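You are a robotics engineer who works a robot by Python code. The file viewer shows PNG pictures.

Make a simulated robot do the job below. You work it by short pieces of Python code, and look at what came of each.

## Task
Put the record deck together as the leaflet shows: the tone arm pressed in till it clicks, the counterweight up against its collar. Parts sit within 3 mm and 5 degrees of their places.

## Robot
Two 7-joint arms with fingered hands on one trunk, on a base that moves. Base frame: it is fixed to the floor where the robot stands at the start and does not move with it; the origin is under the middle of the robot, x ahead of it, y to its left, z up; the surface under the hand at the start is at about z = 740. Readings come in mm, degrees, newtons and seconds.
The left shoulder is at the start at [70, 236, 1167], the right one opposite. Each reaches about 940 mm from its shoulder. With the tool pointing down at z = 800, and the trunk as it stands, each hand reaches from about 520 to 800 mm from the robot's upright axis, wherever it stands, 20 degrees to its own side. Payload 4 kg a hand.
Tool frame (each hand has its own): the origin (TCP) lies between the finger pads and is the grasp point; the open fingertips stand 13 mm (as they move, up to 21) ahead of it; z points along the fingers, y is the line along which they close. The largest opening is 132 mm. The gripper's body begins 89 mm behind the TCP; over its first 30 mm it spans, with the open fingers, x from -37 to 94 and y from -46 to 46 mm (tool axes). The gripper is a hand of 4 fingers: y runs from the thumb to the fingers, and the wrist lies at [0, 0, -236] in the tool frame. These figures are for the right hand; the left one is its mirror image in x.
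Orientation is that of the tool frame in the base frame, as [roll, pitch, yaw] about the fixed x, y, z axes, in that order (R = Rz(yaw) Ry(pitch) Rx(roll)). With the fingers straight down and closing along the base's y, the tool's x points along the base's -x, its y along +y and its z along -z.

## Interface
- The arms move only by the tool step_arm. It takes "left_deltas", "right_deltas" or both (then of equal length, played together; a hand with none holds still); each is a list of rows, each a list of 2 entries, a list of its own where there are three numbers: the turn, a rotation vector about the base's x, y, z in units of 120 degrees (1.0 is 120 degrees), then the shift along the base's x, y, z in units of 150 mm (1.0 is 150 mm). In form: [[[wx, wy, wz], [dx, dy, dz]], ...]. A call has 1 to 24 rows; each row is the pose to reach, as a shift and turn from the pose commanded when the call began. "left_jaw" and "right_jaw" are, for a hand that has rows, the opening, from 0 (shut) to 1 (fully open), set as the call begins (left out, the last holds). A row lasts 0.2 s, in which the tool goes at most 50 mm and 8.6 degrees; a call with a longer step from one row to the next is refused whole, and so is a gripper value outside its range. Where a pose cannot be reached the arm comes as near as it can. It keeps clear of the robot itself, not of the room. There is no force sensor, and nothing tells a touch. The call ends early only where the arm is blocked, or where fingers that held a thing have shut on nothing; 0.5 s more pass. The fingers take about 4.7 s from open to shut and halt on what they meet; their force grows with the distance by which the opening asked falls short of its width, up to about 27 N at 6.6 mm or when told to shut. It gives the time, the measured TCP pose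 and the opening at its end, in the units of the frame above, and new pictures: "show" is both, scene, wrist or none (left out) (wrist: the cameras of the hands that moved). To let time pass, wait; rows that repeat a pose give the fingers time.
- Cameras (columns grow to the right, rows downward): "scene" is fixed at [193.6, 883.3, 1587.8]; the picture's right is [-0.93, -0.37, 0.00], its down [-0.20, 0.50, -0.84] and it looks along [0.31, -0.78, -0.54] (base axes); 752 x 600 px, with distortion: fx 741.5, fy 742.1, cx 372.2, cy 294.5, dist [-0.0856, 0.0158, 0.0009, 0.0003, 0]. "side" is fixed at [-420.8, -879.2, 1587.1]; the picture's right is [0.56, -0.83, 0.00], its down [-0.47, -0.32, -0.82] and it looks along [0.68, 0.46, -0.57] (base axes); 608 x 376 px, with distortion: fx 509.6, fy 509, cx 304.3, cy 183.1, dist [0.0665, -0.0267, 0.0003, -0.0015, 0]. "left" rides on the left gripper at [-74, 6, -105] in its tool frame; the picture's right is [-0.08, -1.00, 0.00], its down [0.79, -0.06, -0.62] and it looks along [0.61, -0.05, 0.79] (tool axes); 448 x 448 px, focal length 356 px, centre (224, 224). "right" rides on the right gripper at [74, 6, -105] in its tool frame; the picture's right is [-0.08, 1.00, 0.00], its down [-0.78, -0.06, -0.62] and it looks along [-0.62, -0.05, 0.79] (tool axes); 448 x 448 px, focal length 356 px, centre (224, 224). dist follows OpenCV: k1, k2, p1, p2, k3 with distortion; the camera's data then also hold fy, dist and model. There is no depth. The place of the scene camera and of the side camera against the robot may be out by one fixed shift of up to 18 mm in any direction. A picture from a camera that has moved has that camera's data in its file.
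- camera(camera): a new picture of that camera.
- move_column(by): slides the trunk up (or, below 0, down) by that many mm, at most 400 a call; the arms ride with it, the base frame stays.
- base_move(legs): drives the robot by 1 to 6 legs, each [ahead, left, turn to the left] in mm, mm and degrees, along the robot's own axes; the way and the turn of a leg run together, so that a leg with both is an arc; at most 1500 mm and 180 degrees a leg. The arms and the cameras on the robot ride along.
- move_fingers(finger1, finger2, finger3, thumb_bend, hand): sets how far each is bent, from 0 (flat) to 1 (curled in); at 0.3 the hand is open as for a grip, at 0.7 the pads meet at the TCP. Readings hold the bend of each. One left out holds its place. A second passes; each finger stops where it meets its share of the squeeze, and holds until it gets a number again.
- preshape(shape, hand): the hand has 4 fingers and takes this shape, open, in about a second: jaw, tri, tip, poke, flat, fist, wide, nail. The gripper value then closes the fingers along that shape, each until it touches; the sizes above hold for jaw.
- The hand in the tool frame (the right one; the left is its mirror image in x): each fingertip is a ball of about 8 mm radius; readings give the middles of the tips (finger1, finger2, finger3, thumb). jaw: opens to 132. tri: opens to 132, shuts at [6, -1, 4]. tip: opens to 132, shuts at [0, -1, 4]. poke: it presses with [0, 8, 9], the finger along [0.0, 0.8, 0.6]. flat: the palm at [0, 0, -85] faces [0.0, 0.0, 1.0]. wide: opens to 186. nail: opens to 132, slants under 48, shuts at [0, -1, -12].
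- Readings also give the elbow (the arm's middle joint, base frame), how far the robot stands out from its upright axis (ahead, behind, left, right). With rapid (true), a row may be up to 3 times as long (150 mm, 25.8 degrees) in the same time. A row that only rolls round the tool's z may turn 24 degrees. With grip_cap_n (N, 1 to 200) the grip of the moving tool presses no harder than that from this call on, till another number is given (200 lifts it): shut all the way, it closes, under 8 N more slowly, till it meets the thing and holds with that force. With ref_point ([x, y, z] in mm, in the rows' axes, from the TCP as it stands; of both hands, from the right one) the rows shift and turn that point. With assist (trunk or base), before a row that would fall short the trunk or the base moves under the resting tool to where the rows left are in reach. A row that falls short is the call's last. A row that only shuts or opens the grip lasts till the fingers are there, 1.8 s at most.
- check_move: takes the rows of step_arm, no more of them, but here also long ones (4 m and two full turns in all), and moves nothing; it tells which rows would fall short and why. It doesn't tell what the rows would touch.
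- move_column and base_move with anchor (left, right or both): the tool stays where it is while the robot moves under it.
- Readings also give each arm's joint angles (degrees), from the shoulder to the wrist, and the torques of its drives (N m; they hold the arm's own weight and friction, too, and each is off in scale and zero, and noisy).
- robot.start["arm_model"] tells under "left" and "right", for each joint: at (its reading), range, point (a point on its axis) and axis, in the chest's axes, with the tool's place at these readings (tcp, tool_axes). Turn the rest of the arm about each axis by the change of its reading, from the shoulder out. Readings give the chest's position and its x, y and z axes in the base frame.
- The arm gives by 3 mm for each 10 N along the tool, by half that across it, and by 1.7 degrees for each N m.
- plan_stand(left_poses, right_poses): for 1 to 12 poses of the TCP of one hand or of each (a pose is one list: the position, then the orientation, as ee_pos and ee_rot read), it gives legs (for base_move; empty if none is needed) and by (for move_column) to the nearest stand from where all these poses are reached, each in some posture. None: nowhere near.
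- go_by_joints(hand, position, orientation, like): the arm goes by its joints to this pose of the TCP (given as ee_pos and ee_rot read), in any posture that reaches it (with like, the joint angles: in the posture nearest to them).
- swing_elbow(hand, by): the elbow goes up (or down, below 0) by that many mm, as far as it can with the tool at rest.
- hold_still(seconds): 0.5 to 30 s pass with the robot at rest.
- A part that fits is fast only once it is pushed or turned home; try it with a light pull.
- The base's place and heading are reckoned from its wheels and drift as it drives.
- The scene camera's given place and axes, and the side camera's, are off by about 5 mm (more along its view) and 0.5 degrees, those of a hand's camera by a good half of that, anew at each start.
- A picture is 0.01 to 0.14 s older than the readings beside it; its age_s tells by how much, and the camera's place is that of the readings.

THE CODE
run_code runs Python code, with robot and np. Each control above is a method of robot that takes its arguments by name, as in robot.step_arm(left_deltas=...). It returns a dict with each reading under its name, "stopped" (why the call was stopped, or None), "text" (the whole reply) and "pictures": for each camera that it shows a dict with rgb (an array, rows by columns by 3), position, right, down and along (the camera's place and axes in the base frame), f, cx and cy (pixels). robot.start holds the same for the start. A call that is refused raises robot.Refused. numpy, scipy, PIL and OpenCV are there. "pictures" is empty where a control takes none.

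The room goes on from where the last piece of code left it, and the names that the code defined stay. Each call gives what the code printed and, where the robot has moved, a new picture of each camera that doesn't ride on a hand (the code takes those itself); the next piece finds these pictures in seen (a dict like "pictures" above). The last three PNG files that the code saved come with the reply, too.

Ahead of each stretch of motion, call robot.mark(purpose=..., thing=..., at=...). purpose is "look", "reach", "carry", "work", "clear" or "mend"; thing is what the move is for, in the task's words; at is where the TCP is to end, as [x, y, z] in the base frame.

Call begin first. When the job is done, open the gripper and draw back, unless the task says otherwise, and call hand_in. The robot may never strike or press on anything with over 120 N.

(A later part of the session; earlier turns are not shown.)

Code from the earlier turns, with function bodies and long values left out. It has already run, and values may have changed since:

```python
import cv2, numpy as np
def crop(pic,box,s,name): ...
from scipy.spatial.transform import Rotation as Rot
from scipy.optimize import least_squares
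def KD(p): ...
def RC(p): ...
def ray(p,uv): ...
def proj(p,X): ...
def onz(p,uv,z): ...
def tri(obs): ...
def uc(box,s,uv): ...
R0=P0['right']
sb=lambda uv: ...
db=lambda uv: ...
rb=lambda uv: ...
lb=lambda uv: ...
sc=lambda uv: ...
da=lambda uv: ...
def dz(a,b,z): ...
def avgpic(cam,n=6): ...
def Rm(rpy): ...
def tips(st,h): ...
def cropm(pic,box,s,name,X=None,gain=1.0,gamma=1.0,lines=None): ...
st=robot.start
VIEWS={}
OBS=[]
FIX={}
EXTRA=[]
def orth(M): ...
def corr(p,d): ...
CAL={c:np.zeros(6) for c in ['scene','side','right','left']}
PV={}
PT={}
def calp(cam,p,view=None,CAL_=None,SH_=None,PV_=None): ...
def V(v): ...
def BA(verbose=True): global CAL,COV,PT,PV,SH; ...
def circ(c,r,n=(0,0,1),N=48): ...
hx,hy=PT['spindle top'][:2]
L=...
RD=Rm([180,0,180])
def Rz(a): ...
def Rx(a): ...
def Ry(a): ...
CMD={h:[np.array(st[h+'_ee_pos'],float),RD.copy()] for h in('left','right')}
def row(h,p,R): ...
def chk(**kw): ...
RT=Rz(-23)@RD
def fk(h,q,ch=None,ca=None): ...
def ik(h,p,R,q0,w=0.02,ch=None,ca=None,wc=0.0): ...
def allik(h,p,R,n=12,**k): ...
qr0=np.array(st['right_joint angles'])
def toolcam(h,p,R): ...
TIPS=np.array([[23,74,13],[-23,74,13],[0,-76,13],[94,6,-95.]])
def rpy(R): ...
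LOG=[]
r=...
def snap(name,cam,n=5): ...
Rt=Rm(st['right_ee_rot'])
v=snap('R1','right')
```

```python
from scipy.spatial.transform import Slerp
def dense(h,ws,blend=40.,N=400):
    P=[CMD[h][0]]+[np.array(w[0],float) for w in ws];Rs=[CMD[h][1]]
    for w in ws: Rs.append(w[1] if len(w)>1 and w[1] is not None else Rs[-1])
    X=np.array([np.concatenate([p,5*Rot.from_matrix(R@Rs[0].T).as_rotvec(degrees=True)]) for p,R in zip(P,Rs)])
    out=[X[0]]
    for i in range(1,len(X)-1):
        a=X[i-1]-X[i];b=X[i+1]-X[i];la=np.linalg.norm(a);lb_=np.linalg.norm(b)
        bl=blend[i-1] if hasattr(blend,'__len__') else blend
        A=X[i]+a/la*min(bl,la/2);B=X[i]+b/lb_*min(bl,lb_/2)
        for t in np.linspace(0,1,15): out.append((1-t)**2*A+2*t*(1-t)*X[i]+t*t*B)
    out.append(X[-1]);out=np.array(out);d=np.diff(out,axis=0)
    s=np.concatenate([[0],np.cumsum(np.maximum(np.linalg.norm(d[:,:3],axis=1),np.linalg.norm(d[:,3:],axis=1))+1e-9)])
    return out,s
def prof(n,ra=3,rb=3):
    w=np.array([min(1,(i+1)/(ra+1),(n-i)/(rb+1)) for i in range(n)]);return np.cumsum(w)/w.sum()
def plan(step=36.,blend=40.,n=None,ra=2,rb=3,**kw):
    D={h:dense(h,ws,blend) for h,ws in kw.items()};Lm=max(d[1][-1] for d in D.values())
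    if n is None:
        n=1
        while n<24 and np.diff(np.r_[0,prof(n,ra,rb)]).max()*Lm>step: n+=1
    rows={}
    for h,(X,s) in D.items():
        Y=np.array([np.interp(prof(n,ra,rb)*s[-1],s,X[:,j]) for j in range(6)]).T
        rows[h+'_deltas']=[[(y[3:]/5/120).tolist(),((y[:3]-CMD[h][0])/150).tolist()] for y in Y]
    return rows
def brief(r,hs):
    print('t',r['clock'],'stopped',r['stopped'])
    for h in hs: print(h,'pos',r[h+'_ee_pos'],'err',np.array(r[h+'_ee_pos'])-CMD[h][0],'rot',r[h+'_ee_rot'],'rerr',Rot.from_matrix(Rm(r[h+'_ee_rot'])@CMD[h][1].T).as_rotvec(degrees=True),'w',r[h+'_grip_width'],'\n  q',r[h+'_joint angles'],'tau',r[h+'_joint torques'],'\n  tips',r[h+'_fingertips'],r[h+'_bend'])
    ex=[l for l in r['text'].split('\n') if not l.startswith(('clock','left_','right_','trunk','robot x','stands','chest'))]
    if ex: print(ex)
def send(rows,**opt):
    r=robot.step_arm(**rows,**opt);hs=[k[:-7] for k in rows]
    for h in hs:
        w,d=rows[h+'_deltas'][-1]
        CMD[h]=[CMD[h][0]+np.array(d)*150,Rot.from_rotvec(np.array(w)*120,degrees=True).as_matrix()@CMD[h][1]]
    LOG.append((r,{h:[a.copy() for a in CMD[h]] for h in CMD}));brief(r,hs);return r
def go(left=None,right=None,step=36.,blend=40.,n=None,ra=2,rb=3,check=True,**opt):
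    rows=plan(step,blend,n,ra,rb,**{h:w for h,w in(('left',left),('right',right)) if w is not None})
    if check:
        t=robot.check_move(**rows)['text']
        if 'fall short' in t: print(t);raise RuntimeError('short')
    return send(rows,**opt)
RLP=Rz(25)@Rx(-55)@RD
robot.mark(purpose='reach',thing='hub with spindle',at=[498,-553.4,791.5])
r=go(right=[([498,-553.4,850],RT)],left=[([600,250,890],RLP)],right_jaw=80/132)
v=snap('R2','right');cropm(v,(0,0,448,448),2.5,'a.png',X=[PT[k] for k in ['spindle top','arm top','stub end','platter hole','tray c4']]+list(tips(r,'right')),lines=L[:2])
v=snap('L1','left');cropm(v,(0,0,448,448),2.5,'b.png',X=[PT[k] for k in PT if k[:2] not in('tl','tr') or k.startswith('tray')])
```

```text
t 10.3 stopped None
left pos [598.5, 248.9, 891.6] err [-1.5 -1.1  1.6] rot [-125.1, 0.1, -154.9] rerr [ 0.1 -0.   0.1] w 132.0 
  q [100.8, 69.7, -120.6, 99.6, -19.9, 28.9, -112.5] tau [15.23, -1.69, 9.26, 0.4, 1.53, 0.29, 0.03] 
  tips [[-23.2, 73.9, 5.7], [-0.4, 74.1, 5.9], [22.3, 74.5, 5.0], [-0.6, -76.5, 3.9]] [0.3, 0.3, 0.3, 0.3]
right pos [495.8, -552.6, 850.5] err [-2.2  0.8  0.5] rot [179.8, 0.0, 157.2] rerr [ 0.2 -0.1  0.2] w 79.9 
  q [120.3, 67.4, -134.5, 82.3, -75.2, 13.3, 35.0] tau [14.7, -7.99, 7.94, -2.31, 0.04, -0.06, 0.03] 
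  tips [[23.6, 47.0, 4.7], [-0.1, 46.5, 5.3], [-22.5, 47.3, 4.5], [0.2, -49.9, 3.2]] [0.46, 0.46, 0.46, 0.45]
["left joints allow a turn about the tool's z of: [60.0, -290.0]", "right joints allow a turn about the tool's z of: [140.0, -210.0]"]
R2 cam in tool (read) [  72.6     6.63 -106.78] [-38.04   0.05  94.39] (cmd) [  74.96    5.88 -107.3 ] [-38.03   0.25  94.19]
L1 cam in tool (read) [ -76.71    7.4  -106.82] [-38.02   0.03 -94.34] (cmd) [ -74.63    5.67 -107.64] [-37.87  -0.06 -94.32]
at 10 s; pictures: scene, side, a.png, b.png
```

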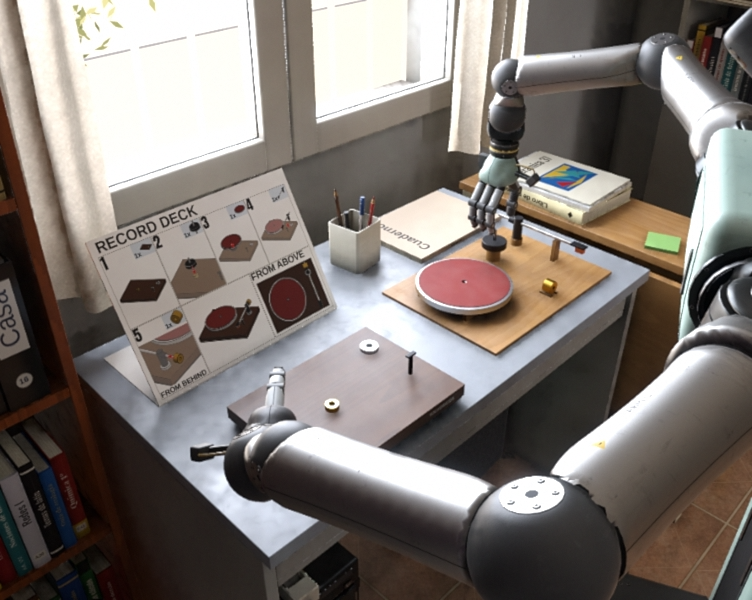

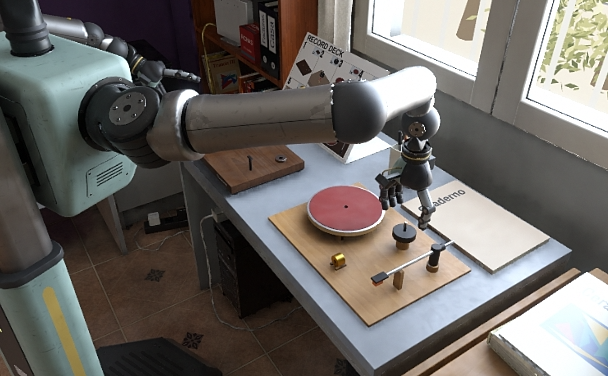

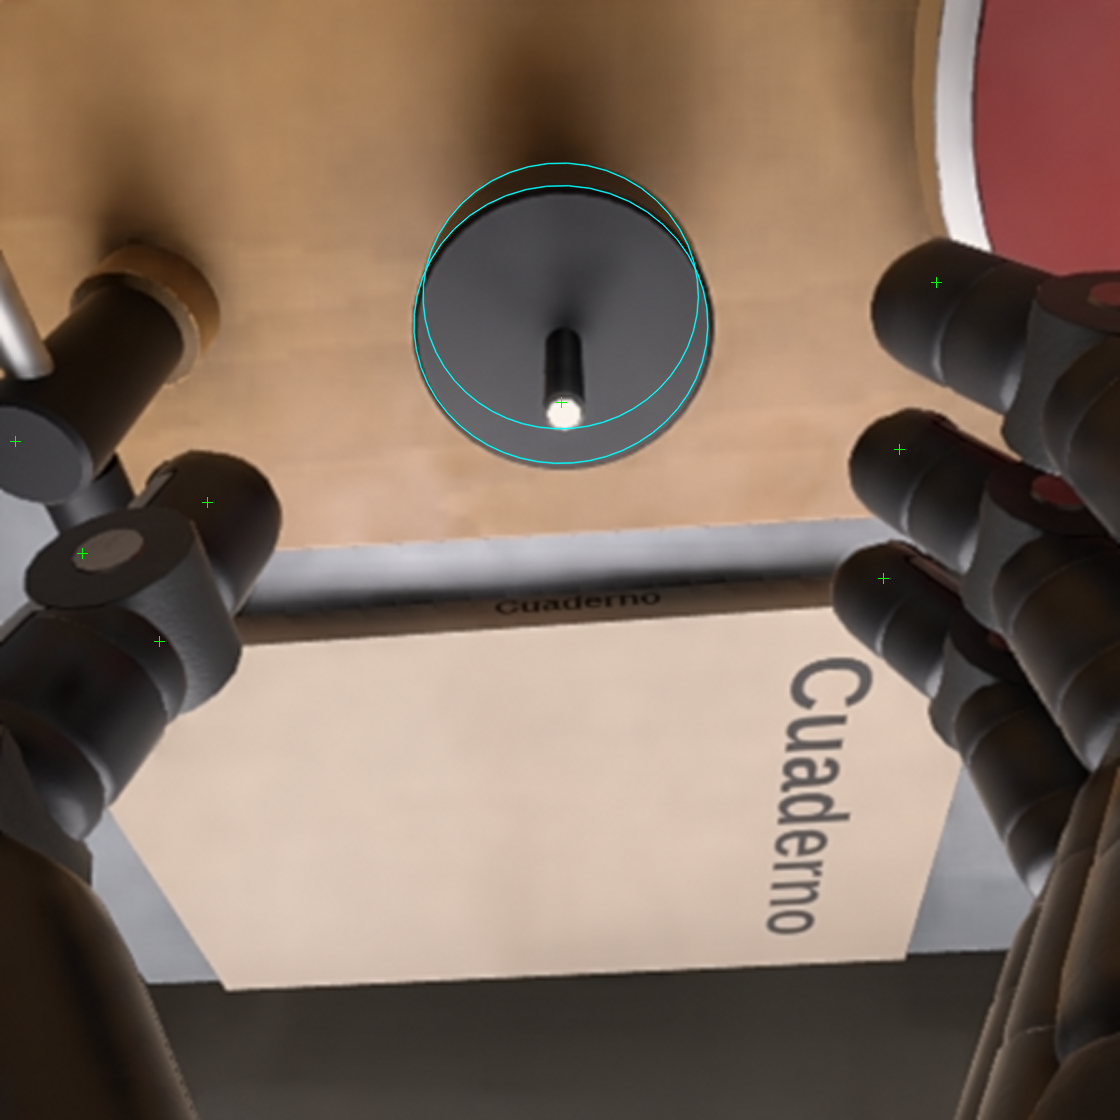

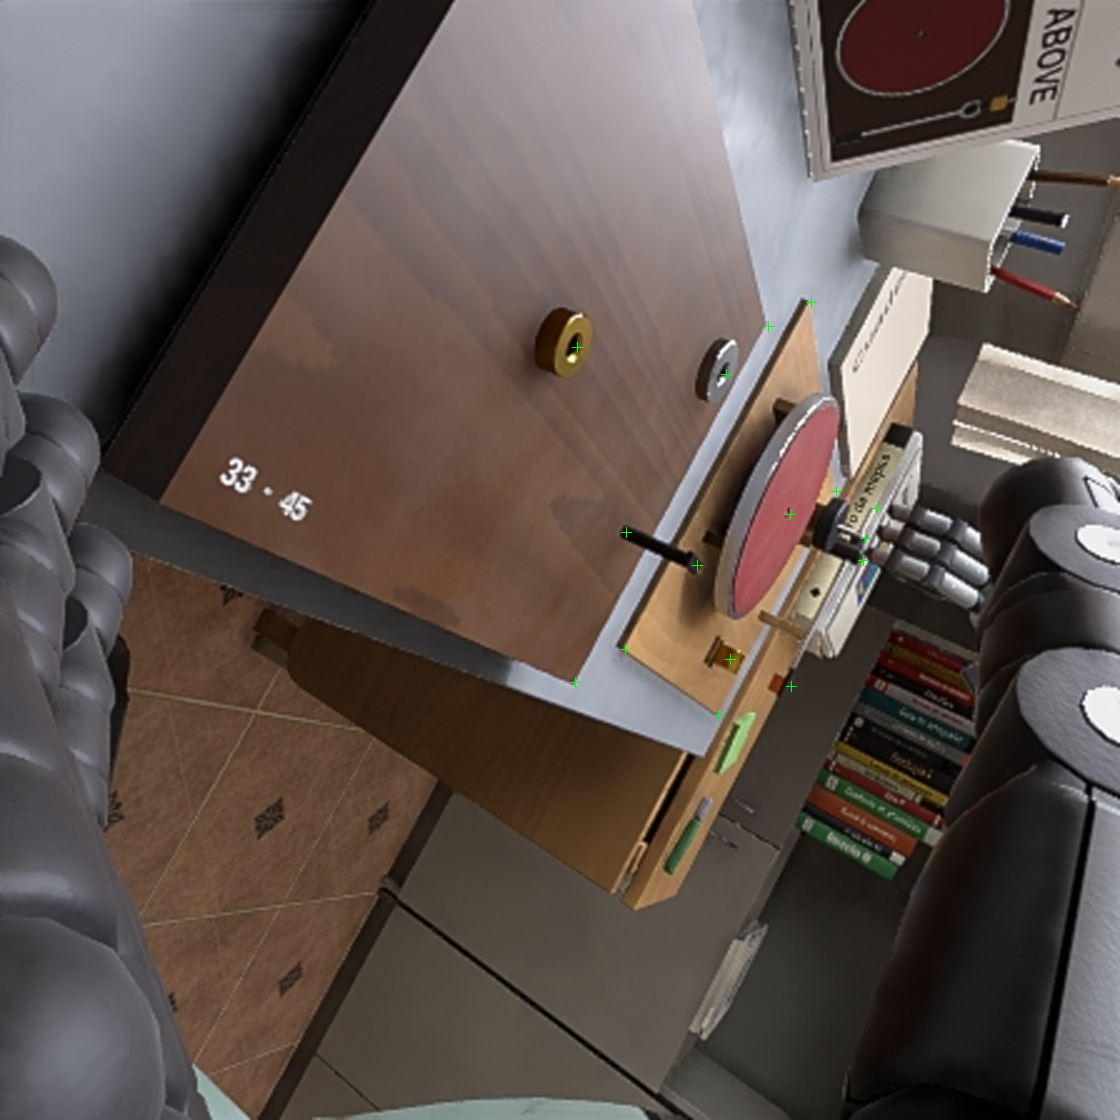

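```python
from scipy.ndimage import map_coordinates, gaussian_filter
def edges(p,X,w=3.,sg=.6):
    im=p['rgb'].astype(np.float32);im=np.stack([gaussian_filter(im[...,c],sg) for c in range(3)],-1)
    u=proj(p,X);t=np.gradient(u,axis=0);n=np.c_[t[:,1],-t[:,0]];n/=np.linalg.norm(n,axis=1)[:,None]+1e-9
    s=np.arange(-w,w+.01,.1);Q=u[:,None]+s[None,:,None]*n[:,None]
    f=lambda Q:np.stack([map_coordinates(im[...,c],[Q[...,1],Q[...,0]],order=3,mode='nearest') for c in range(3)],-1)
    g=np.linalg.norm(f(Q+.5*n[:,None])-f(Q-.5*n[:,None]),axis=2);i=g.argmax(1)
    H,W=im.shape[:2];ok=(i>0)&(i<len(s)-1)&(u[:,0]>2)&(u[:,1]>2)&(u[:,0]<W-3)&(u[:,1]<H-3)&(g.max(1)>4)
    return Q[np.arange(len(u)),i],n,ok
def fitc(p,c,r,nrm=(0,0,1),w=3.,free_r=True,mask=None,uv0=None,N=90):
    c=np.array(c,float);a=np.array(p['right']);b=np.array(p['down'])
    if uv0 is not None:
        o,d=ray(p,uv0);c=o+d*np.linalg.norm(c-o)
    x=np.zeros(3)
    for ww in (w,max(1.5,w/2),1.2):
        X=circ(c+x[0]*a+x[1]*b,r+x[2],nrm,N);E,n,ok=edges(p,X,ww)
        if mask is not None: ok&=mask(E,X)
        f=lambda x:np.r_[((proj(p,circ(c+x[0]*a+x[1]*b,r+x[2],nrm,N))-E)*n).sum(1)[ok],x[2]*(0.01 if free_r else 100)]
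        s=least_squares(f,x,loss='cauchy',f_scale=.3);x=s.x
    cc=c+x[0]*a+x[1]*b
    return proj(p,cc)[0],round(r+x[2],2),round(float(np.median(np.abs(s.fun))),2),int(ok.sum()),cc
def setobs(v,k,uv,sg):
    global OBS
    OBS=[o for o in OBS if not(o[0]==v and o[1]==k)]+[(v,k,np.array(uv,float),sg)]
def addc(v,k,r,sg=.25,nrm=(0,0,1),**kw):
    uv,rr,e,n,cc=fitc(V(v),PT[k],r,nrm,**kw);print(v,k,uv.round(2),'d',(uv-proj(V(v),PT[k])[0]).round(1),'r',rr,'e',e,n);setobs(v,k,uv,sg)
PT['hub top']=np.array([hx,hy,796.]);PT['mat']=PT['platter hole'].copy()
for v in['R0','R1','R2']: addc(v,'hub top',27.3)
for v in['R0','R1']: addc(v,'spindle top',3)
addc('R2','spindle top',3,uv0=uc((0,0),2.5,(563,413)))
for v in['S','D','R0']: addc(v,'mat',94,w=2)
for v in['S','L1']: addc(v,'bearing',12,w=2.5)
addc('S','socket',17,w=2)
u25=lambda uv:uc((0,0),2.5,uv)
for k,uv in {'arm top':(188,304),'stub end':(262,473),'tray c4':(184,436),'nb1':(124,520),'nb2':(910,461),'nb3':(275,837),'nb4':(849,805),'desk far':(205,839)}.items(): setobs('R1',k,u25(uv),.5)
for k,uv in {'nb3':(227,990),'nb4':(905,958)}.items(): setobs('R2',k,u25(uv),.5)
for k,uv in {'nb1':(67,295),'nb2':(555,427),'nb4':(457,619)}.items(): setobs('R0',k,uc((0,0),2,uv),.5)
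for k,uv in {'pl FL':(161,499),'pl FR':(575,681),'pl BR':(765,323),'socket':(722,370),'rest foot':(624,530),'tray c1':(807,299),'tray c2':(622,648),'tray c3':(716,714),'platter hole':(786,512)}.items(): setobs('L1',k,u25(uv),.6)
setobs('S','pl FL',sc((442,682))[1],.5)
SIGV=np.array([.8]*3+[.06]*3)
EXTRA[:]=[lambda p:(p['hub top']-p['spindle top'])[:2]/.3,lambda p:(p['mat']-p['platter hole'])/.3,
 lambda p:np.diff([p[k][2] for k in['tray c1','tray c2','tray c3','tray c4']])/.5,lambda p:np.diff([p[k][2] for k in['pl FL','pl FR','pl BR','pl BL']])/.5]
BA()
for v in['R1','R2','L1']:
    p=VIEWS[v][1];print(v,'true cam in cmd',p['cmd'][1].T@(V(v)['position']-p['cmd'][0]),'in ee',p['ee'][1].T@(V(v)['position']-p['ee'][0]))
```

```text
R0 hub top [210. 122.] d [-0.1 -0.1] r 27.18 e 0.19 86
R1 hub top [223.1  94.1] d [-1.2 -0. ] r 27.04 e 0.19 80
R2 hub top [224.9 136.5] d [1.  1.6] r 27.73 e 0.1 89
R0 spindle top [209.  133.1] d [-0.4  0.3] r 2.83 e 0.08 91
R1 spindle top [223.2 108.1] d [-1.2  0.4] r 2.81 e 0.1 91
R2 spindle top [225.2 165.3] d [1.2 4.7] r 2.75 e 0.1 91
S mat [464.  281.6] d [0.1 0.6] r 93.85 e 0.09 82
D mat [345.  206.5] d [-0.5  0.2] r 94.4 e 0.09 91
R0 mat [382.8 121.2] d [-0.5 -0.1] r 93.77 e 0.09 58
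S bearing [331.4 403.1] d [-0.3 -0.2] r 12.65 e 0.1 91
L1 bearing [229.  137.9] d [-1.5 -0.5] r 12.01 e 0.18 91
S socket [368.6 344.9] d [-0.1 -0.1] r 18.09 e 0.11 91
cost 27.0 n 84
{'scene': array([-1.55, -0.14, -2.12, -0.27, -0.05, -0.1 ]), 'side': array([ 0.99,  0.76,  1.16, -0.06, -0.06, -0.  ]), 'right': array([-1.12,  0.03,  8.51, -0.11, -0.11,  0.04]), 'left': array([ 0.83,  3.4 , -0.01, -0.28,  0.15,  0.05])} [12.19  0.9  -2.17]
R0 [-0.03  0.47  0.09 -0.02 -0.02 -0.02]
L0 [-0.21  0.04 -0.02 -0.   -0.01 -0.  ]
R1 [ 0.47  0.48 -0.07  0.01  0.01  0.02]
R2 [-0.56 -1.1   0.22  0.   -0.   -0.  ]
L1 [ 0.3   0.25  0.02 -0.01  0.02  0.01]
arm top [ 463.8 -642.7  814.8] {'S': (0.9, 0.8), 'D': (-0.0, 0.1), 'R0': (0.2, 0.9), 'R1': (-0.2, -0.1)}
bearing [609.4  66.4 784.9] {'D': (-0.1, -0.4), 'S': (0.2, 0.1), 'L1': (0.1, -0.1)}
cw [ 352.8 -459.   763.6] {'S': (0.0, 0.0), 'D': (0.0, -0.0)}
desk far [ 678.3 -837.9  779.3] {'R1': (-0.0, 0.0)}
head [ 316.4 -579.2  808.2] {'S': (-0.1, -0.1), 'D': (-0.1, 0.1)}
hub top [ 498.1 -553.9  793.3] {'R0': (-0.1, -0.4), 'R1': (0.1, -0.2), 'R2': (0.0, 0.3)}
mat [ 516.5 -381.8  780.3] {'S': (-0.1, -0.1), 'D': (0.2, 0.0), 'R0': (0.1, -0.0)}
nb1 [ 530.9 -763.4  747.6] {'R1': (-0.0, -0.1), 'R0': (-0.0, 0.2)}
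nb2 [ 748.1 -464.7  613.2] {'R1': (0.0, -0.0), 'R0': (-0.0, 0.0)}
nb3 [ 716.  -832.8  756.6] {'R1': (0.1, 0.0), 'R2': (-0.1, -0.0)}
nb4 [ 827.3 -559.6  756.8] {'R1': (-0.1, 0.1), 'R2': (0.1, -0.1), 'R0': (-0.1, -0.1)}
pl BL [769.4 128.9 774.2] {'S': (-0.0, -0.2), 'D': (-0.3, -0.0)}
pl BR [ 646.6 -165.6  774.3] {'S': (-0.2, -0.0), 'D': (0.2, 0.4), 'L1': (-0.5, -0.0)}
pl FL [549.6 220.8 774. ] {'L1': (0.0, 0.2), 'S': (-0.2, -0.1)}
pl FR [426.5 -74.7 774.2] {'S': (0.1, -0.6), 'D': (0.1, 0.1), 'L0': (-0.1, -0.0), 'L1': (-0.4, -0.1)}
platter hole [ 516.5 -381.8  780.4] {'S': (0.0, 0.3), 'D': (-0.5, 0.3), 'R0': (-0.3, 0.0), 'L1': (0.2, 0.1)}
rest foot [521.2 -64.4 775.6] {'S': (-0.1, -0.2), 'D': (0.2, -0.1), 'L1': (-0.3, 0.1)}
rest top [521.3 -64.  818.4] {'S': (-0.0, -0.0), 'D': (-0.0, 0.0)}
socket [ 614.6 -104.6  782.5] {'D': (0.4, -0.1), 'S': (-0.0, 0.1), 'L1': (0.3, 0.2)}
spindle top [ 497.9 -553.9  820.7] {'S': (0.1, -0.3), 'D': (-0.0, -0.0), 'R0': (0.1, 0.2), 'R1': (-0.0, 0.4), 'R2': (-0.0, -0.3)}
stub end [ 517.3 -665.6  803.4] {'S': (-0.2, -0.0), 'D': (0.1, -0.3), 'R0': (-0.1, -0.4), 'R1': (0.1, 0.1)}
tl0 [ 504.8   15.1 1066.9] {'S': (0.1, 0.1)}
tl1 [ 482.    15.2 1066.8] {'S': (-0.1, 0.2)}
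tl2 [ 459.2   15.7 1067.6] {'S': (-0.2, -0.2)}
tr0 [ 411.3 -460.7 1020.8] {'S': (-0.1, -0.3), 'D': (0.4, 0.5)}
tr1 [ 434.5 -461.8 1019.9] {'S': (-0.3, -0.3), 'R0': (-0.7, -1.8)}
tr2 [ 457.7 -461.5 1020.1] {'S': (-0.1, -0.2), 'R0': (1.6, 0.0)}
tr3 [ 434.8 -611.  1021.2] {'D': (-0.3, -0.6), 'R0': (-0.4, 0.4)}
tray c1 [ 678.4 -331.8  745. ] {'S': (-0.3, -0.1), 'D': (-1.0, 0.1), 'R0': (-0.3, 0.1), 'L1': (0.1, 0.3)}
tray c2 [ 404.6 -214.7  745.1] {'S': (0.1, 0.3), 'D': (0.0, -0.1), 'L0': (0.1, 0.0), 'L1': (0.2, -0.2)}
tray c3 [ 239.1 -599.4  745.1] {'S': (0.0, 0.1), 'D': (-0.1, 0.0), 'L1': (0.3, -0.1)}
tray c4 [ 513.3 -717.9  745.1] {'D': (0.2, -0.1), 'R0': (-0.1, 0.3), 'R1': (0.1, -0.3)}
R1 true cam in cmd [ 68.2   3.4 -99.2] in ee [ 68.2   4.6 -99.5]
R2 true cam in cmd [ 70.6   3.9 -99.8] in ee [ 68.2   4.6 -99.2]
L1 true cam in cmd [ -71.8    4.3 -109.9] in ee [ -73.9    6.1 -109.1]
at 10 s; pictures: none, as the robot has not moved
```

```python
MOUNT={'right':(np.array([74,6,-106.]),Rm([-38,0,94.36])),'left':(np.array([-74,6,-106.]),Rm([-38,0,-94.36]))}
def fromee(p,cam,t,Rt):
    p['given']=p.get('given',(p['position'],RC(p)));p['ee']=(np.array(t,float),Rt)
    p['position']=np.array(t)+Rt@MOUNT[cam][0]
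    Ra_=(Rt@MOUNT[cam][1]).T;p['right'],p['down'],p['along']=orth(Ra_+p['given'][1])
fromee(VIEWS['R0'][1],'right',st['right_ee_pos'],Rm(st['right_ee_rot']));fromee(VIEWS['L0'][1],'left',st['left_ee_pos'],Rm(st['left_ee_rot']))
for v in['R1','R2','L1']: fromee(VIEWS[v][1],VIEWS[v][0],*VIEWS[v][1]['ee'])
def snap(name,cam,n=5):
    p=avgpic(cam,n);VIEWS[name]=(cam,p)
    if cam in('left','right'):
        rr=LOG[-1][0];fromee(p,cam,rr[cam+'_ee_pos'],Rm(rr[cam+'_ee_rot']));p['cmd']=[a.copy() for a in CMD[cam]]
    return V(name)
OBS=[o for o in OBS if o[1] not in('nb2','desk far')]
for i,uv in enumerate([(940,308),(908,465),(884,590),(215,515)]):
    FIX['t2r%d'%i]=(tips(LOG[-1][0],'right')[i],.6);setobs('R2','t2r%d'%i,u25(uv),2.)
BA(False);print(CAL,{k:v.round(2).tolist() for k,v in PV.items()},PT['hub top'],PT['spindle top'])
tg=np.array([PT['hub top'][0]+.4+1.1,PT['hub top'][1]+.9-.4,790.3])
r=go(right=[(tg,RT)],step=18)
v=snap('R3','right');cropm(v,(0,0,448,448),2,'a.png',X=[PT['spindle top'],PT['hub top']]+list(tips(r,'right')),lines=[circ(PT['hub top'],27.5)])
```

```text
{'scene': array([-1.5,  0. , -0.3, -0.3,  0.1, -0.1]), 'side': array([ 0.9,  0.4,  1.1, -0. , -0.2,  0.1]), 'right': array([-0.8,  0.4,  7.7,  0. , -0.1,  0.1]), 'left': array([ 0.8,  2.9, -0.7, -0.3,  0.2,  0.1])} {'R0': [0.52, -0.04, -0.35, -0.01, -0.0, -0.01], 'L0': [0.12, 0.23, 0.01, -0.01, 0.01, 0.0], 'R1': [-0.3, 0.19, 0.22, 0.02, -0.0, 0.01], 'R2': [-0.28, -0.1, 0.36, -0.02, -0.0, -0.0], 'L1': [-0.04, 0.03, -0.03, -0.01, 0.0, 0.0]} [ 497.3 -553.6  793.5] [ 497.1 -553.6  821. ]
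t 11.8 stopped None
right pos [497.9, -553.4, 791.6] err [-0.9 -0.3  1.3] rot [179.8, -0.1, 157.2] rerr [0.2 0.  0.2] w 79.9 
  q [106.8, 67.7, -126.5, 79.6, -70.3, 10.0, 34.4] tau [15.23, -4.39, 7.8, -1.45, -0.02, -0.21, 0.02] 
  tips [[23.6, 47.0, 4.7], [-0.1, 46.5, 5.3], [-22.5, 47.3, 4.5], [0.2, -49.9, 3.2]] [0.46, 0.46, 0.46, 0.45]
["right joints allow a turn about the tool's z of: [140.0, -210.0]"]
at 12 s; pictures: scene, side, a.png
```

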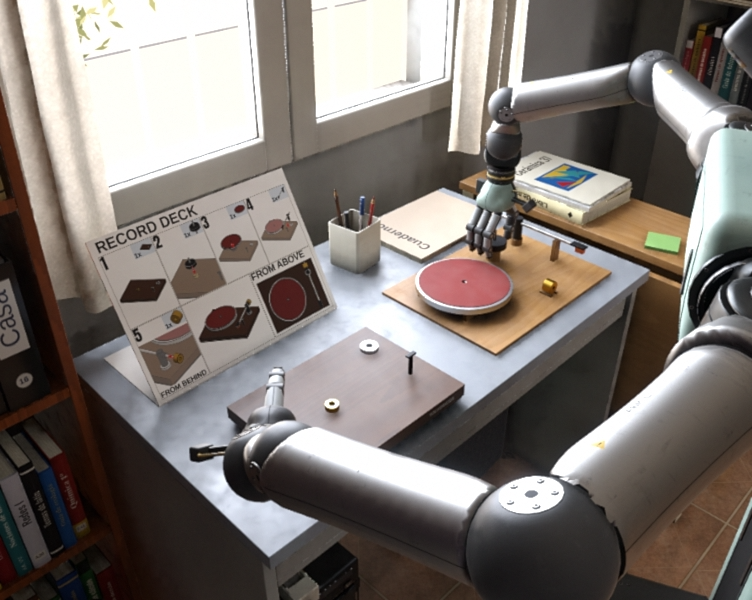

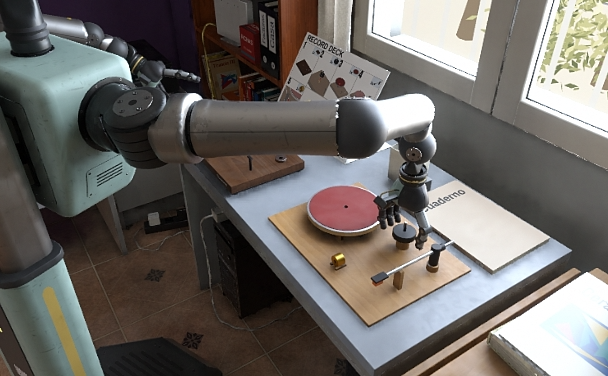

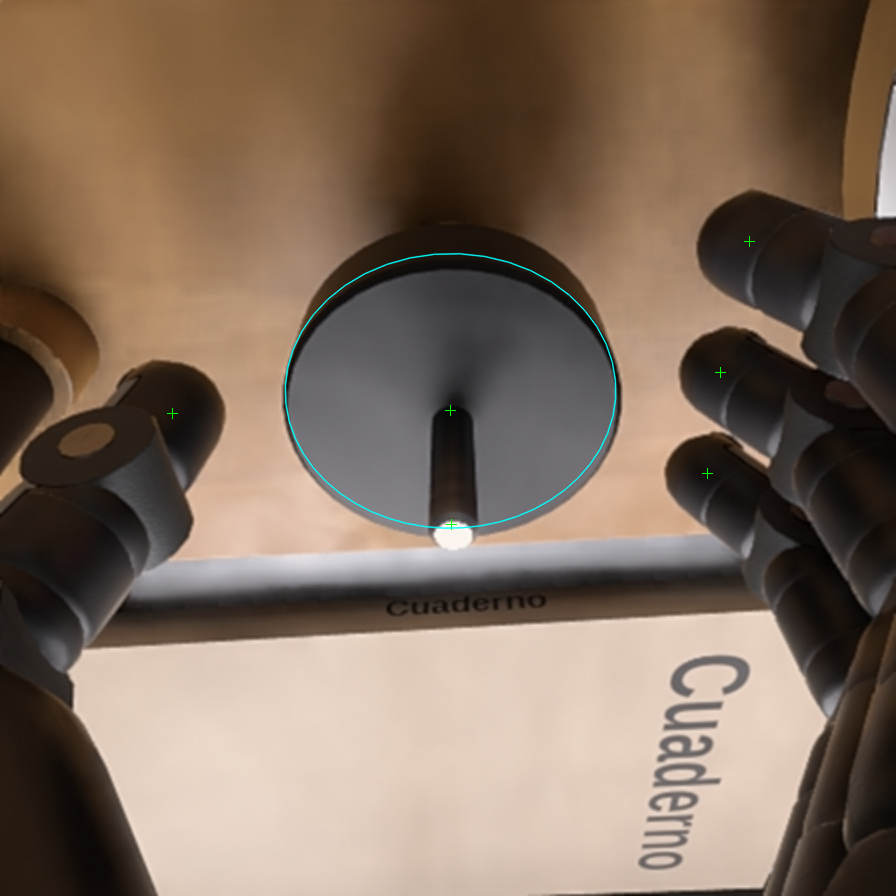

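```python
Z=[[0,0,0],[0,0,0]]
r=send({'right_deltas':[Z]},right_jaw=0,grip_cap_n=20)
v=snap('R4','right');cropm(v,(0,0,448,448),2,'a.png',X=[PT['spindle top'],PT['hub top']]+list(tips(r,'right')),lines=[circ(PT['hub top'],27.5)],gamma=.7)
```

```text
t 14.4 stopped None
right pos [497.8, -553.3, 791.7] err [-1.  -0.2  1.4] rot [179.8, -0.1, 157.2] rerr [0.2 0.  0.2] w 44.1 
  q [106.9, 67.8, -126.6, 79.6, -70.3, 10.0, 34.4] tau [14.48, -3.73, 8.02, -1.9, -0.15, -0.07, -0.05] 
  tips [[23.1, 23.7, 5.0], [0.5, 33.0, 4.6], [-22.8, 23.4, 5.2], [0.2, -35.2, 3.7]] [0.6, 0.55, 0.61, 0.54]
["right joints allow a turn about the tool's z of: [140.0, -210.0]"]
at 14 s; pictures: scene, side, a.png
```

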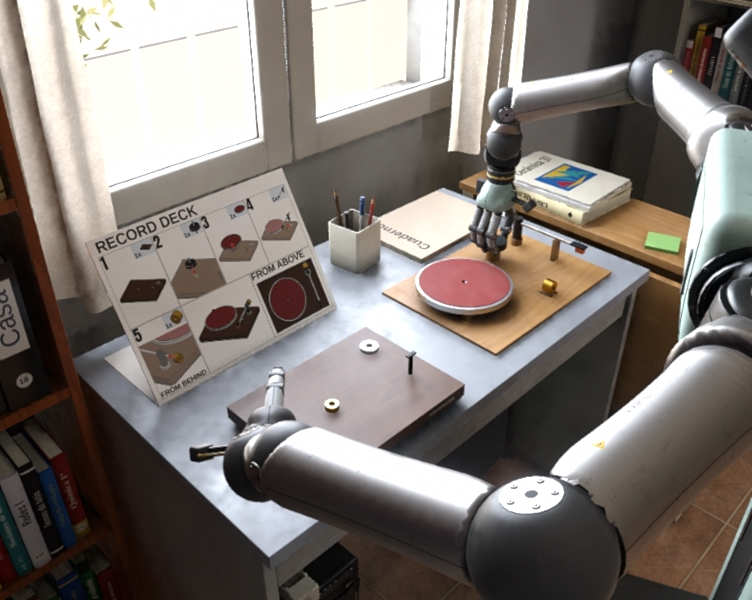

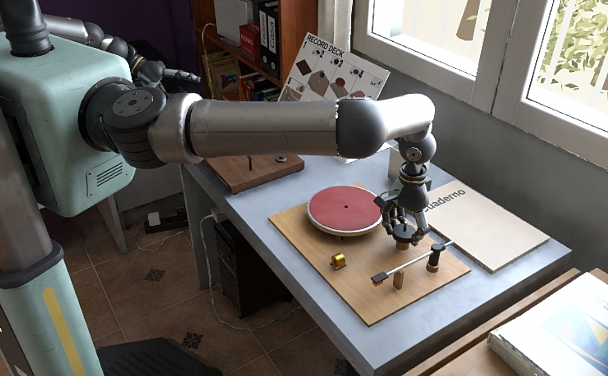

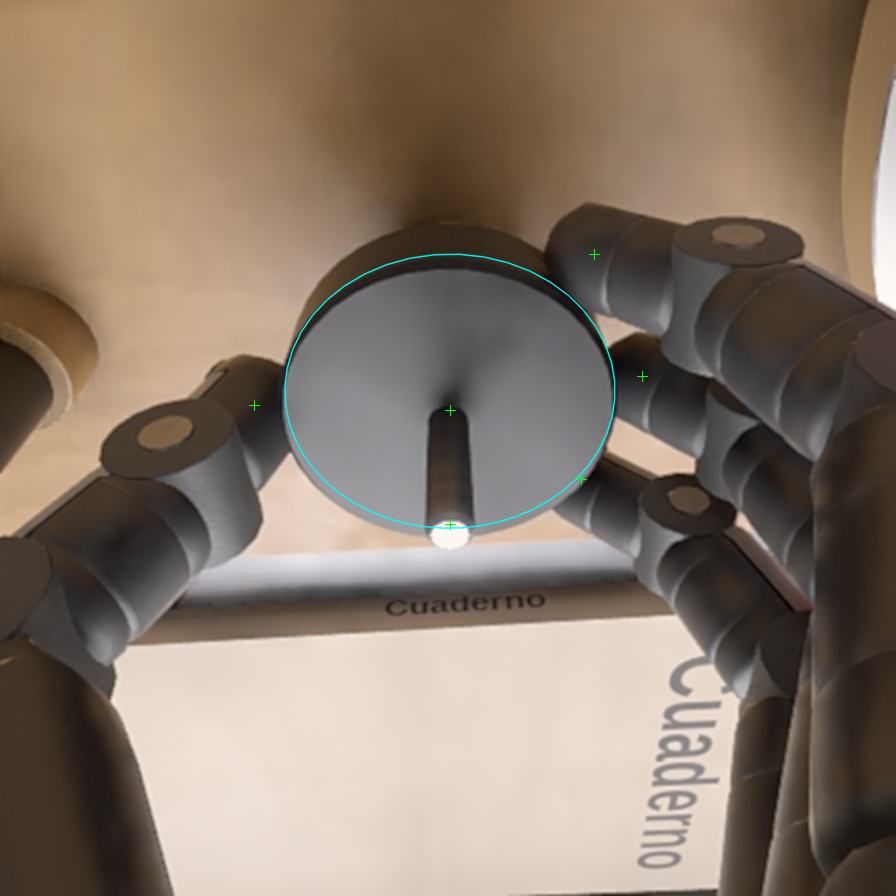

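```python
robot.mark(purpose='carry',thing='hub with spindle',at=[609.5,67.5,795])
c=CMD['right'][0]
rows=plan(step=42,blend=45,ra=5,right=[(c+[0,0,100],RT),([608,30,880],RT)]);print(len(rows['right_deltas']),np.array([x[1] for x in rows['right_deltas']])[:8]*150)
t=robot.check_move(**rows)['text'];print(t)
if 'fall short' not in t:
    r=send(rows)
    v=snap('R5','right');cropm(v,(0,0,448,448),2.5,'a.png',X=[PT['bearing'],PT['pl BL']])
    v=snap('L2','left');cropm(v,(150,60,400,260),4,'b.png',X=[PT['bearing']]+list(tips(r,'right')))
```

```text
21 [[  0.    0.    6.6]
 [  0.    0.   19.9]
 [  0.    0.   39.8]
 [  0.2   0.8  66.2]
 [  3.3  17.4  93.4]
 [ 10.4  55.5  99. ]
 [ 17.7  94.6  98.3]
 [ 25.  133.7  97.6]]
every row is in reach
right fingertips at the last pose, as now bent (base frame): [[596.0, 61.0, 875.0], [621.0, 60.0, 875.0], [638.0, 42.0, 875.0], [594.0, -2.0, 877.0]]
t 19.8 stopped None
right pos [606.5, 31.2, 880.4] err [-1.5  1.2  0.4] rot [-179.7, 0.0, 157.2] rerr [-0.3  0.1  0.2] w 43.7 
  q [106.8, -5.4, -118.0, 61.9, -71.3, 28.3, 90.7] tau [23.3, 2.51, 6.03, -3.43, 0.1, -0.24, 0.11] 
  tips [[22.9, 22.6, 4.1], [0.3, 31.8, 5.0], [-22.8, 23.4, 5.2], [0.2, -35.2, 3.7]] [0.61, 0.55, 0.61, 0.54]
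["right joints allow a turn about the tool's z of: [90.0, -290.0]"]
at 20 s; pictures: scene, side, a.png, b.png
```

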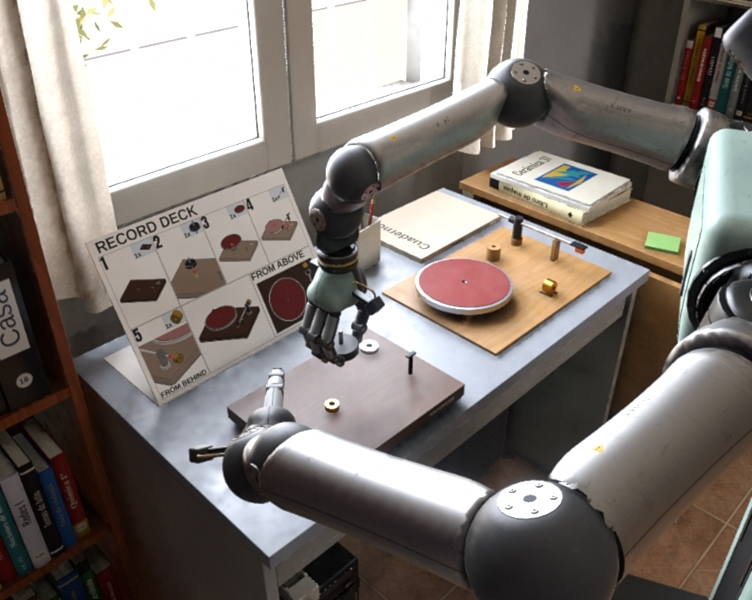

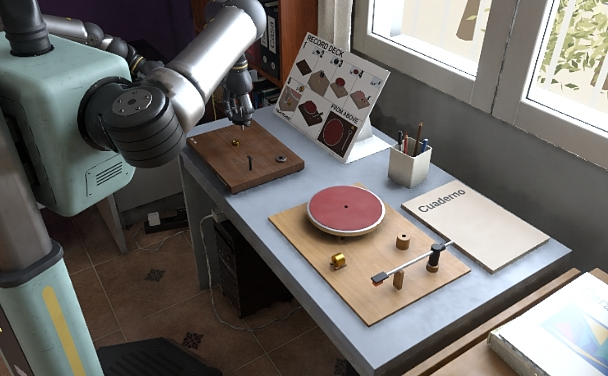

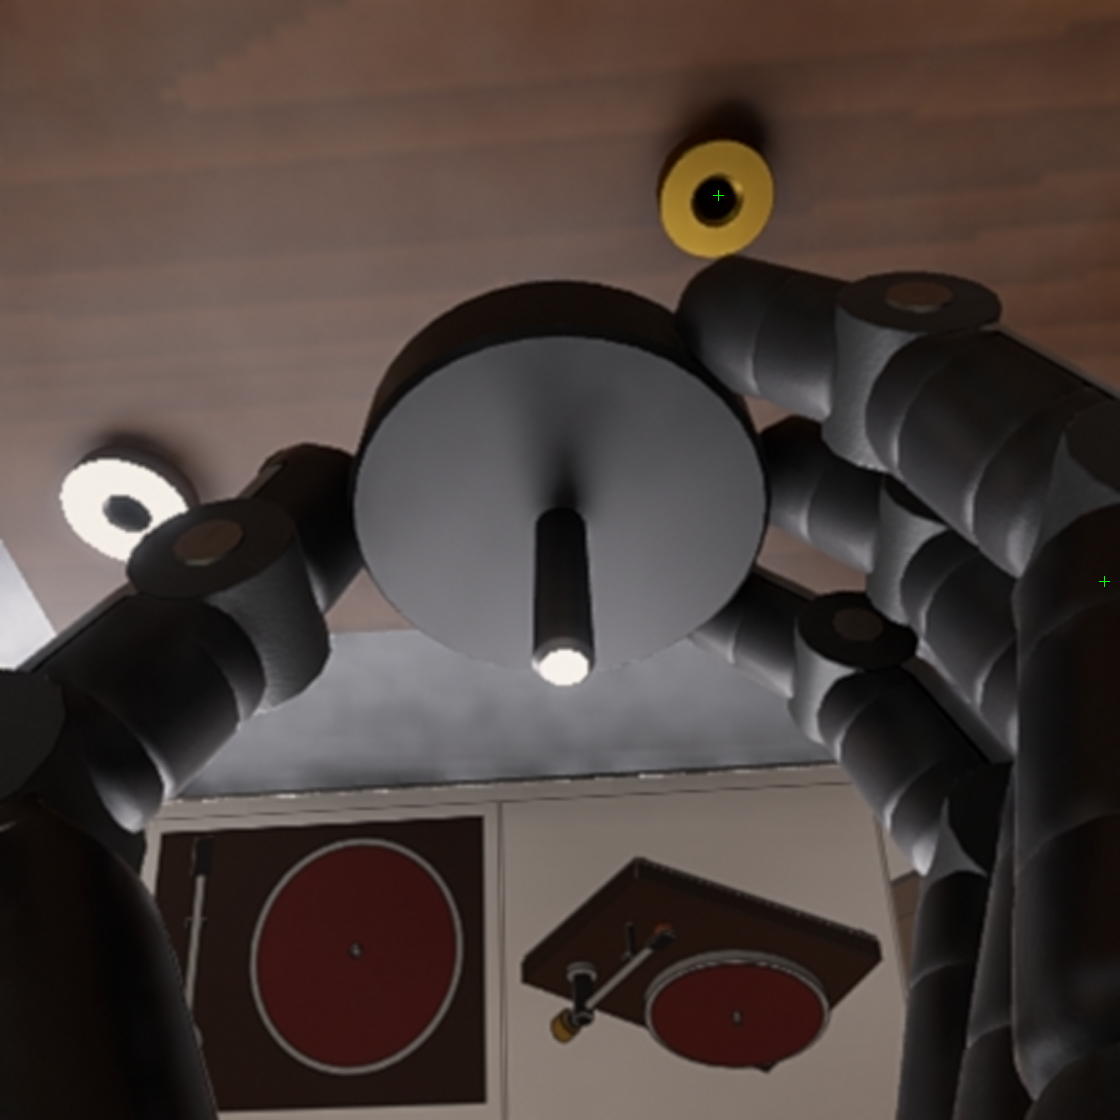

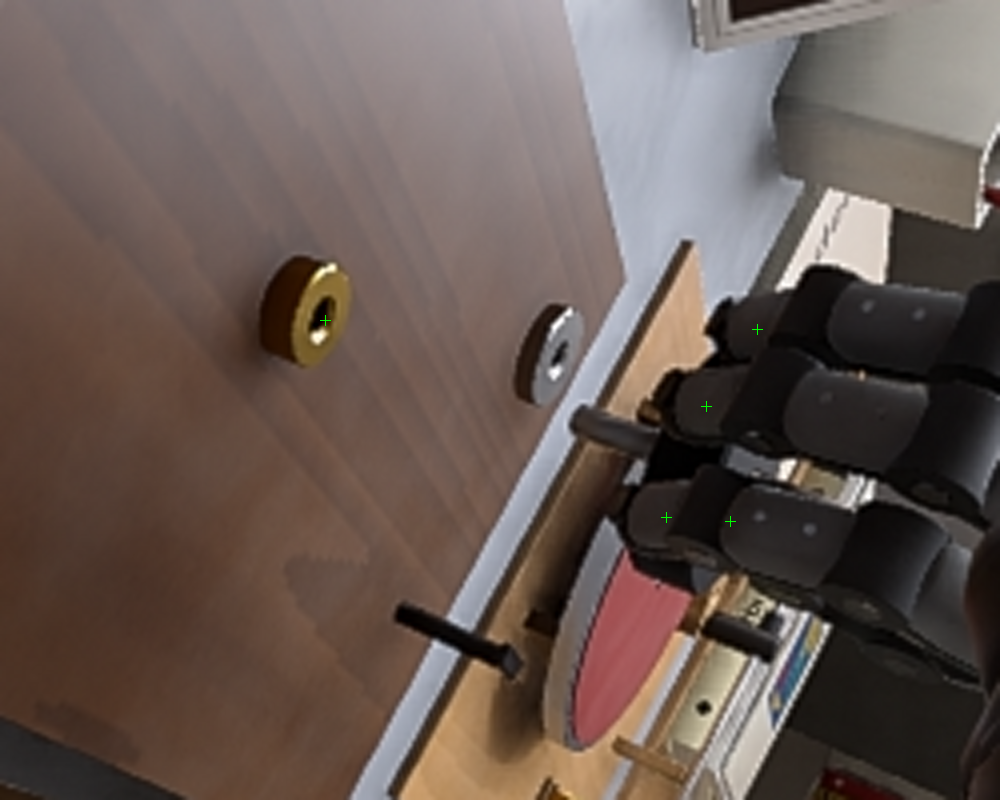

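```python
OBS=[o for o in OBS if not(o[1]=='hub top' and o[0] in('R0','R1'))]
PT['hub top'][2]=796
addc('R3','hub top',27.5,uv0=uc((0,0),2,(452,418)),w=3,sg=.4)
addc('R3','spindle top',2.7,uv0=uc((0,0),2,(453,535)),sg=.4)
addc('R5','bearing',12,uv0=u25((717,198)),w=2)
addc('R5','socket',17.5,uv0=u25((127,512)),w=2,mask=lambda E,X:E.sum(1)<(127+535)/2.5+8,sg=.4)
setobs('R5','rest top',(0,0),1);OBS.pop()
addc('L2','bearing',12,w=2)
t4,R4=VIEWS['R4'][1]['ee'];hc=t4+R4@[0.1,-1.0,-4]
EXTRA.append(lambda p,hc=hc:(p['hub top']-hc)[:2]/.4)
SIGV=np.array([.5]*3+[.07]*3)
def rep(ks):
    with np.printoptions(precision=2):
        print({k:CAL[k] for k in('right','left')});print({k:v.round(2).tolist() for k,v in list(PV.items())[-8:]})
    for n in ks: print(n,PT[n].round(2).tolist(),{o[0]:tuple(np.round(proj(V(o[0]),PT[n])[0]-o[2],1).tolist()) for o in OBS if o[1]==n})
BA(False);rep(['hub top','spindle top','bearing','socket','mat'])
t5,R5=VIEWS['R5'][1]['ee']
ax_=lambda z:t5+R5@[0.1,-1.2,z]
v=snap('D2','side')
ln=[circ(ax_(z),4) for z in(30,35,40)]
cropm(V('L2'),(270,130,350,200),12,'a.png',lines=ln,gamma=.7)
cropm(V('D2'),(215,95,275,155),14,'b.png',X=[PT['bearing']],lines=ln,gamma=.7)
for vv in('R4','R5'): print(fitc(V(vv),VIEWS[vv][1]['ee'][0]+[0,0,30],2.7,uv0=(224.7,266.5))[:3],fitc(V(vv),VIEWS[vv][1]['ee'][0]+[0,0,4],27.5,uv0=(225,209))[:3])
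```

```text
R3 hub top [225.7 208.9] d [ 0.8 -0.1] r 27.7 e 0.1 87
R3 spindle top [226.2 267.4] d [1.2 5.8] r 2.66 e 0.11 91
R5 bearing [286.2  80. ] d [-0.7  2.3] r 11.76 e 0.1 91
R5 socket [ 50.5 205.1] d [-0.9  1.2] r 17.05 e 0.1 60
L2 bearing [230.  138.4] d [-0.8 -1.1] r 11.99 e 0.11 89
{'right': array([-1.21, -0.25,  8.08, -0.16, -0.02,  0.03]), 'left': array([ 1.72,  2.52, -0.46, -0.34,  0.17,  0.12])}
{'R0': [0.42, 0.02, -0.25, -0.01, 0.0, 0.0], 'L0': [0.03, 0.02, -0.02, -0.0, 0.01, 0.0], 'R1': [-0.19, 0.39, 0.28, -0.01, 0.0, 0.01], 'R2': [-0.14, 0.36, 0.04, -0.03, -0.01, -0.01], 'L1': [-0.19, -0.22, -0.05, 0.01, -0.02, 0.0], 'R3': [-0.17, -0.76, -0.01, 0.02, -0.01, -0.0], 'R5': [0.06, -0.12, 0.02, 0.01, 0.01, -0.0], 'L2': [0.23, 0.3, 0.06, -0.04, 0.03, 0.01]}
hub top [497.33, -553.85, 793.72] {'R2': (-0.0, 0.1), 'R3': (-0.0, -0.1)}
spindle top [497.33, -553.86, 821.2] {'S': (0.1, -0.2), 'D': (-0.0, 0.1), 'R0': (0.1, -0.2), 'R1': (-0.1, 0.2), 'R2': (0.0, -0.0), 'R3': (-0.0, -0.0)}
bearing [609.1, 65.14, 786.15] {'D': (-0.0, -0.5), 'S': (0.1, 0.1), 'L1': (0.0, -0.1), 'R5': (-0.0, -0.0), 'L2': (0.1, 0.1)}
socket [614.02, -105.58, 783.59] {'D': (0.4, -0.1), 'S': (0.0, 0.1), 'L1': (0.3, 0.3), 'R5': (0.1, 0.0)}
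mat [516.06, -382.19, 781.2] {'S': (-0.0, -0.1), 'D': (0.2, 0.1), 'R0': (0.1, -0.0)}
(array([224.6, 267.1]), np.float64(2.64), 0.1) (array([223.6, 211.1]), np.float64(26.97), 0.15)
(array([225.2, 266.6]), np.float64(2.7), 0.2) (array([223.7, 211.1]), np.float64(26.98), 0.31)
at 20 s; pictures: a.png, b.png
```

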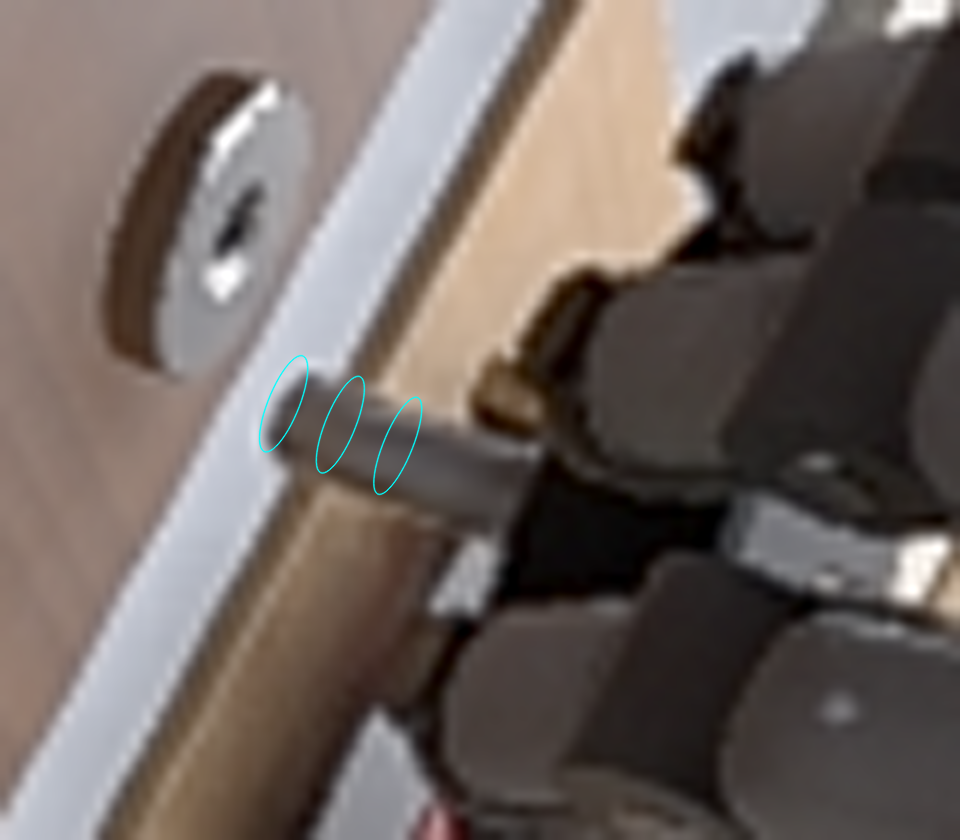

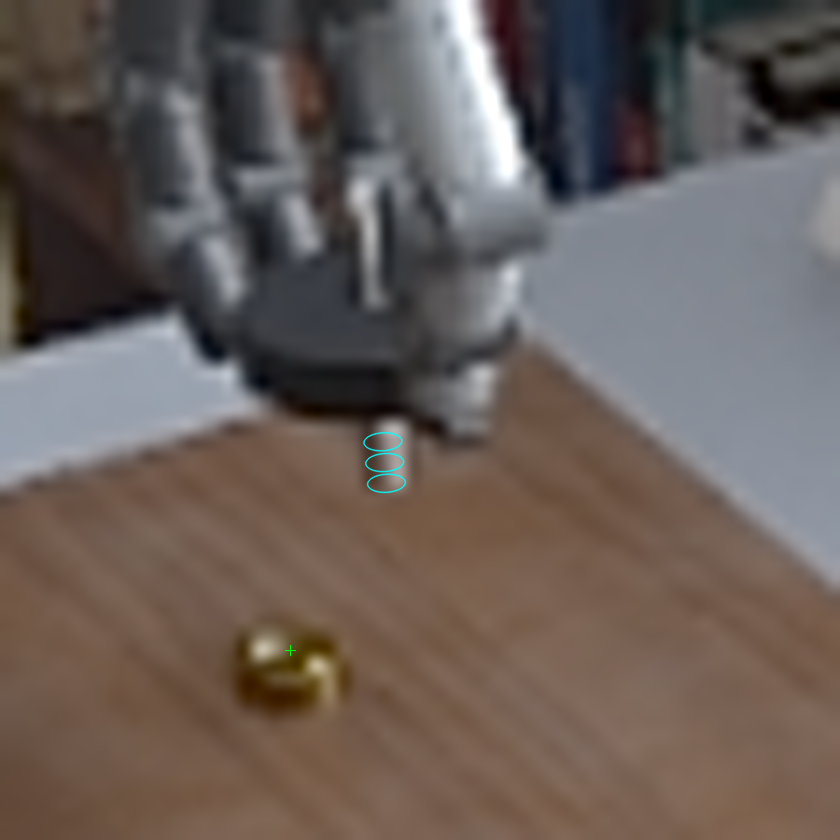

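```python
r=go(right=[([611.2,65.5,865],RT),([611.2,65.5,829.5],RT)],step=20,blend=20)
t,Rr=np.array(r['right_ee_pos']),Rm(r['right_ee_rot']);print('tip',t+Rr@[0.1,-1.2,40])
v=snap('L3','left');b=PT['bearing']
print(fitc(v,b,12,w=2)[:3],proj(v,b))
cropm(v,(205,110,285,180),12,'a.png',lines=[np.array([b,b+[0,0,35]]),circ(t+Rr@[0.1,-1.2,40],4)],gamma=.7)
v=snap('D3','side');cropm(v,(215,110,260,155),14,'b.png',lines=[np.array([b,b+[0,0,35]])],gamma=.7)
v=snap('S3','scene');cropm(v,(300,360,365,420),12,'c.png',lines=[np.array([b,b+[0,0,35]])],gamma=.7)
```

```text
t 21.6 stopped None
right pos [612.3, 65.0, 830.2] err [ 1.1 -0.5  0.7] rot [-179.7, 0.0, 157.2] rerr [-0.3  0.1  0.2] w 43.7 
  q [100.5, -12.9, -121.2, 51.2, -69.1, 28.5, 89.4] tau [23.31, 0.94, 5.92, -4.19, 0.07, -0.23, 0.04] 
  tips [[22.9, 22.6, 4.1], [0.3, 31.8, 5.0], [-22.8, 23.4, 5.2], [0.2, -35.2, 3.7]] [0.61, 0.55, 0.61, 0.54]
["right joints allow a turn about the tool's z of: [90.0, -280.0]"]
tip [611.7  63.7 790.2]
(array([229.8, 138.8]), np.float64(11.96), 0.3) [[230.5 139.1]]
at 22 s; pictures: scene, side, a.png, b.png, c.png
```

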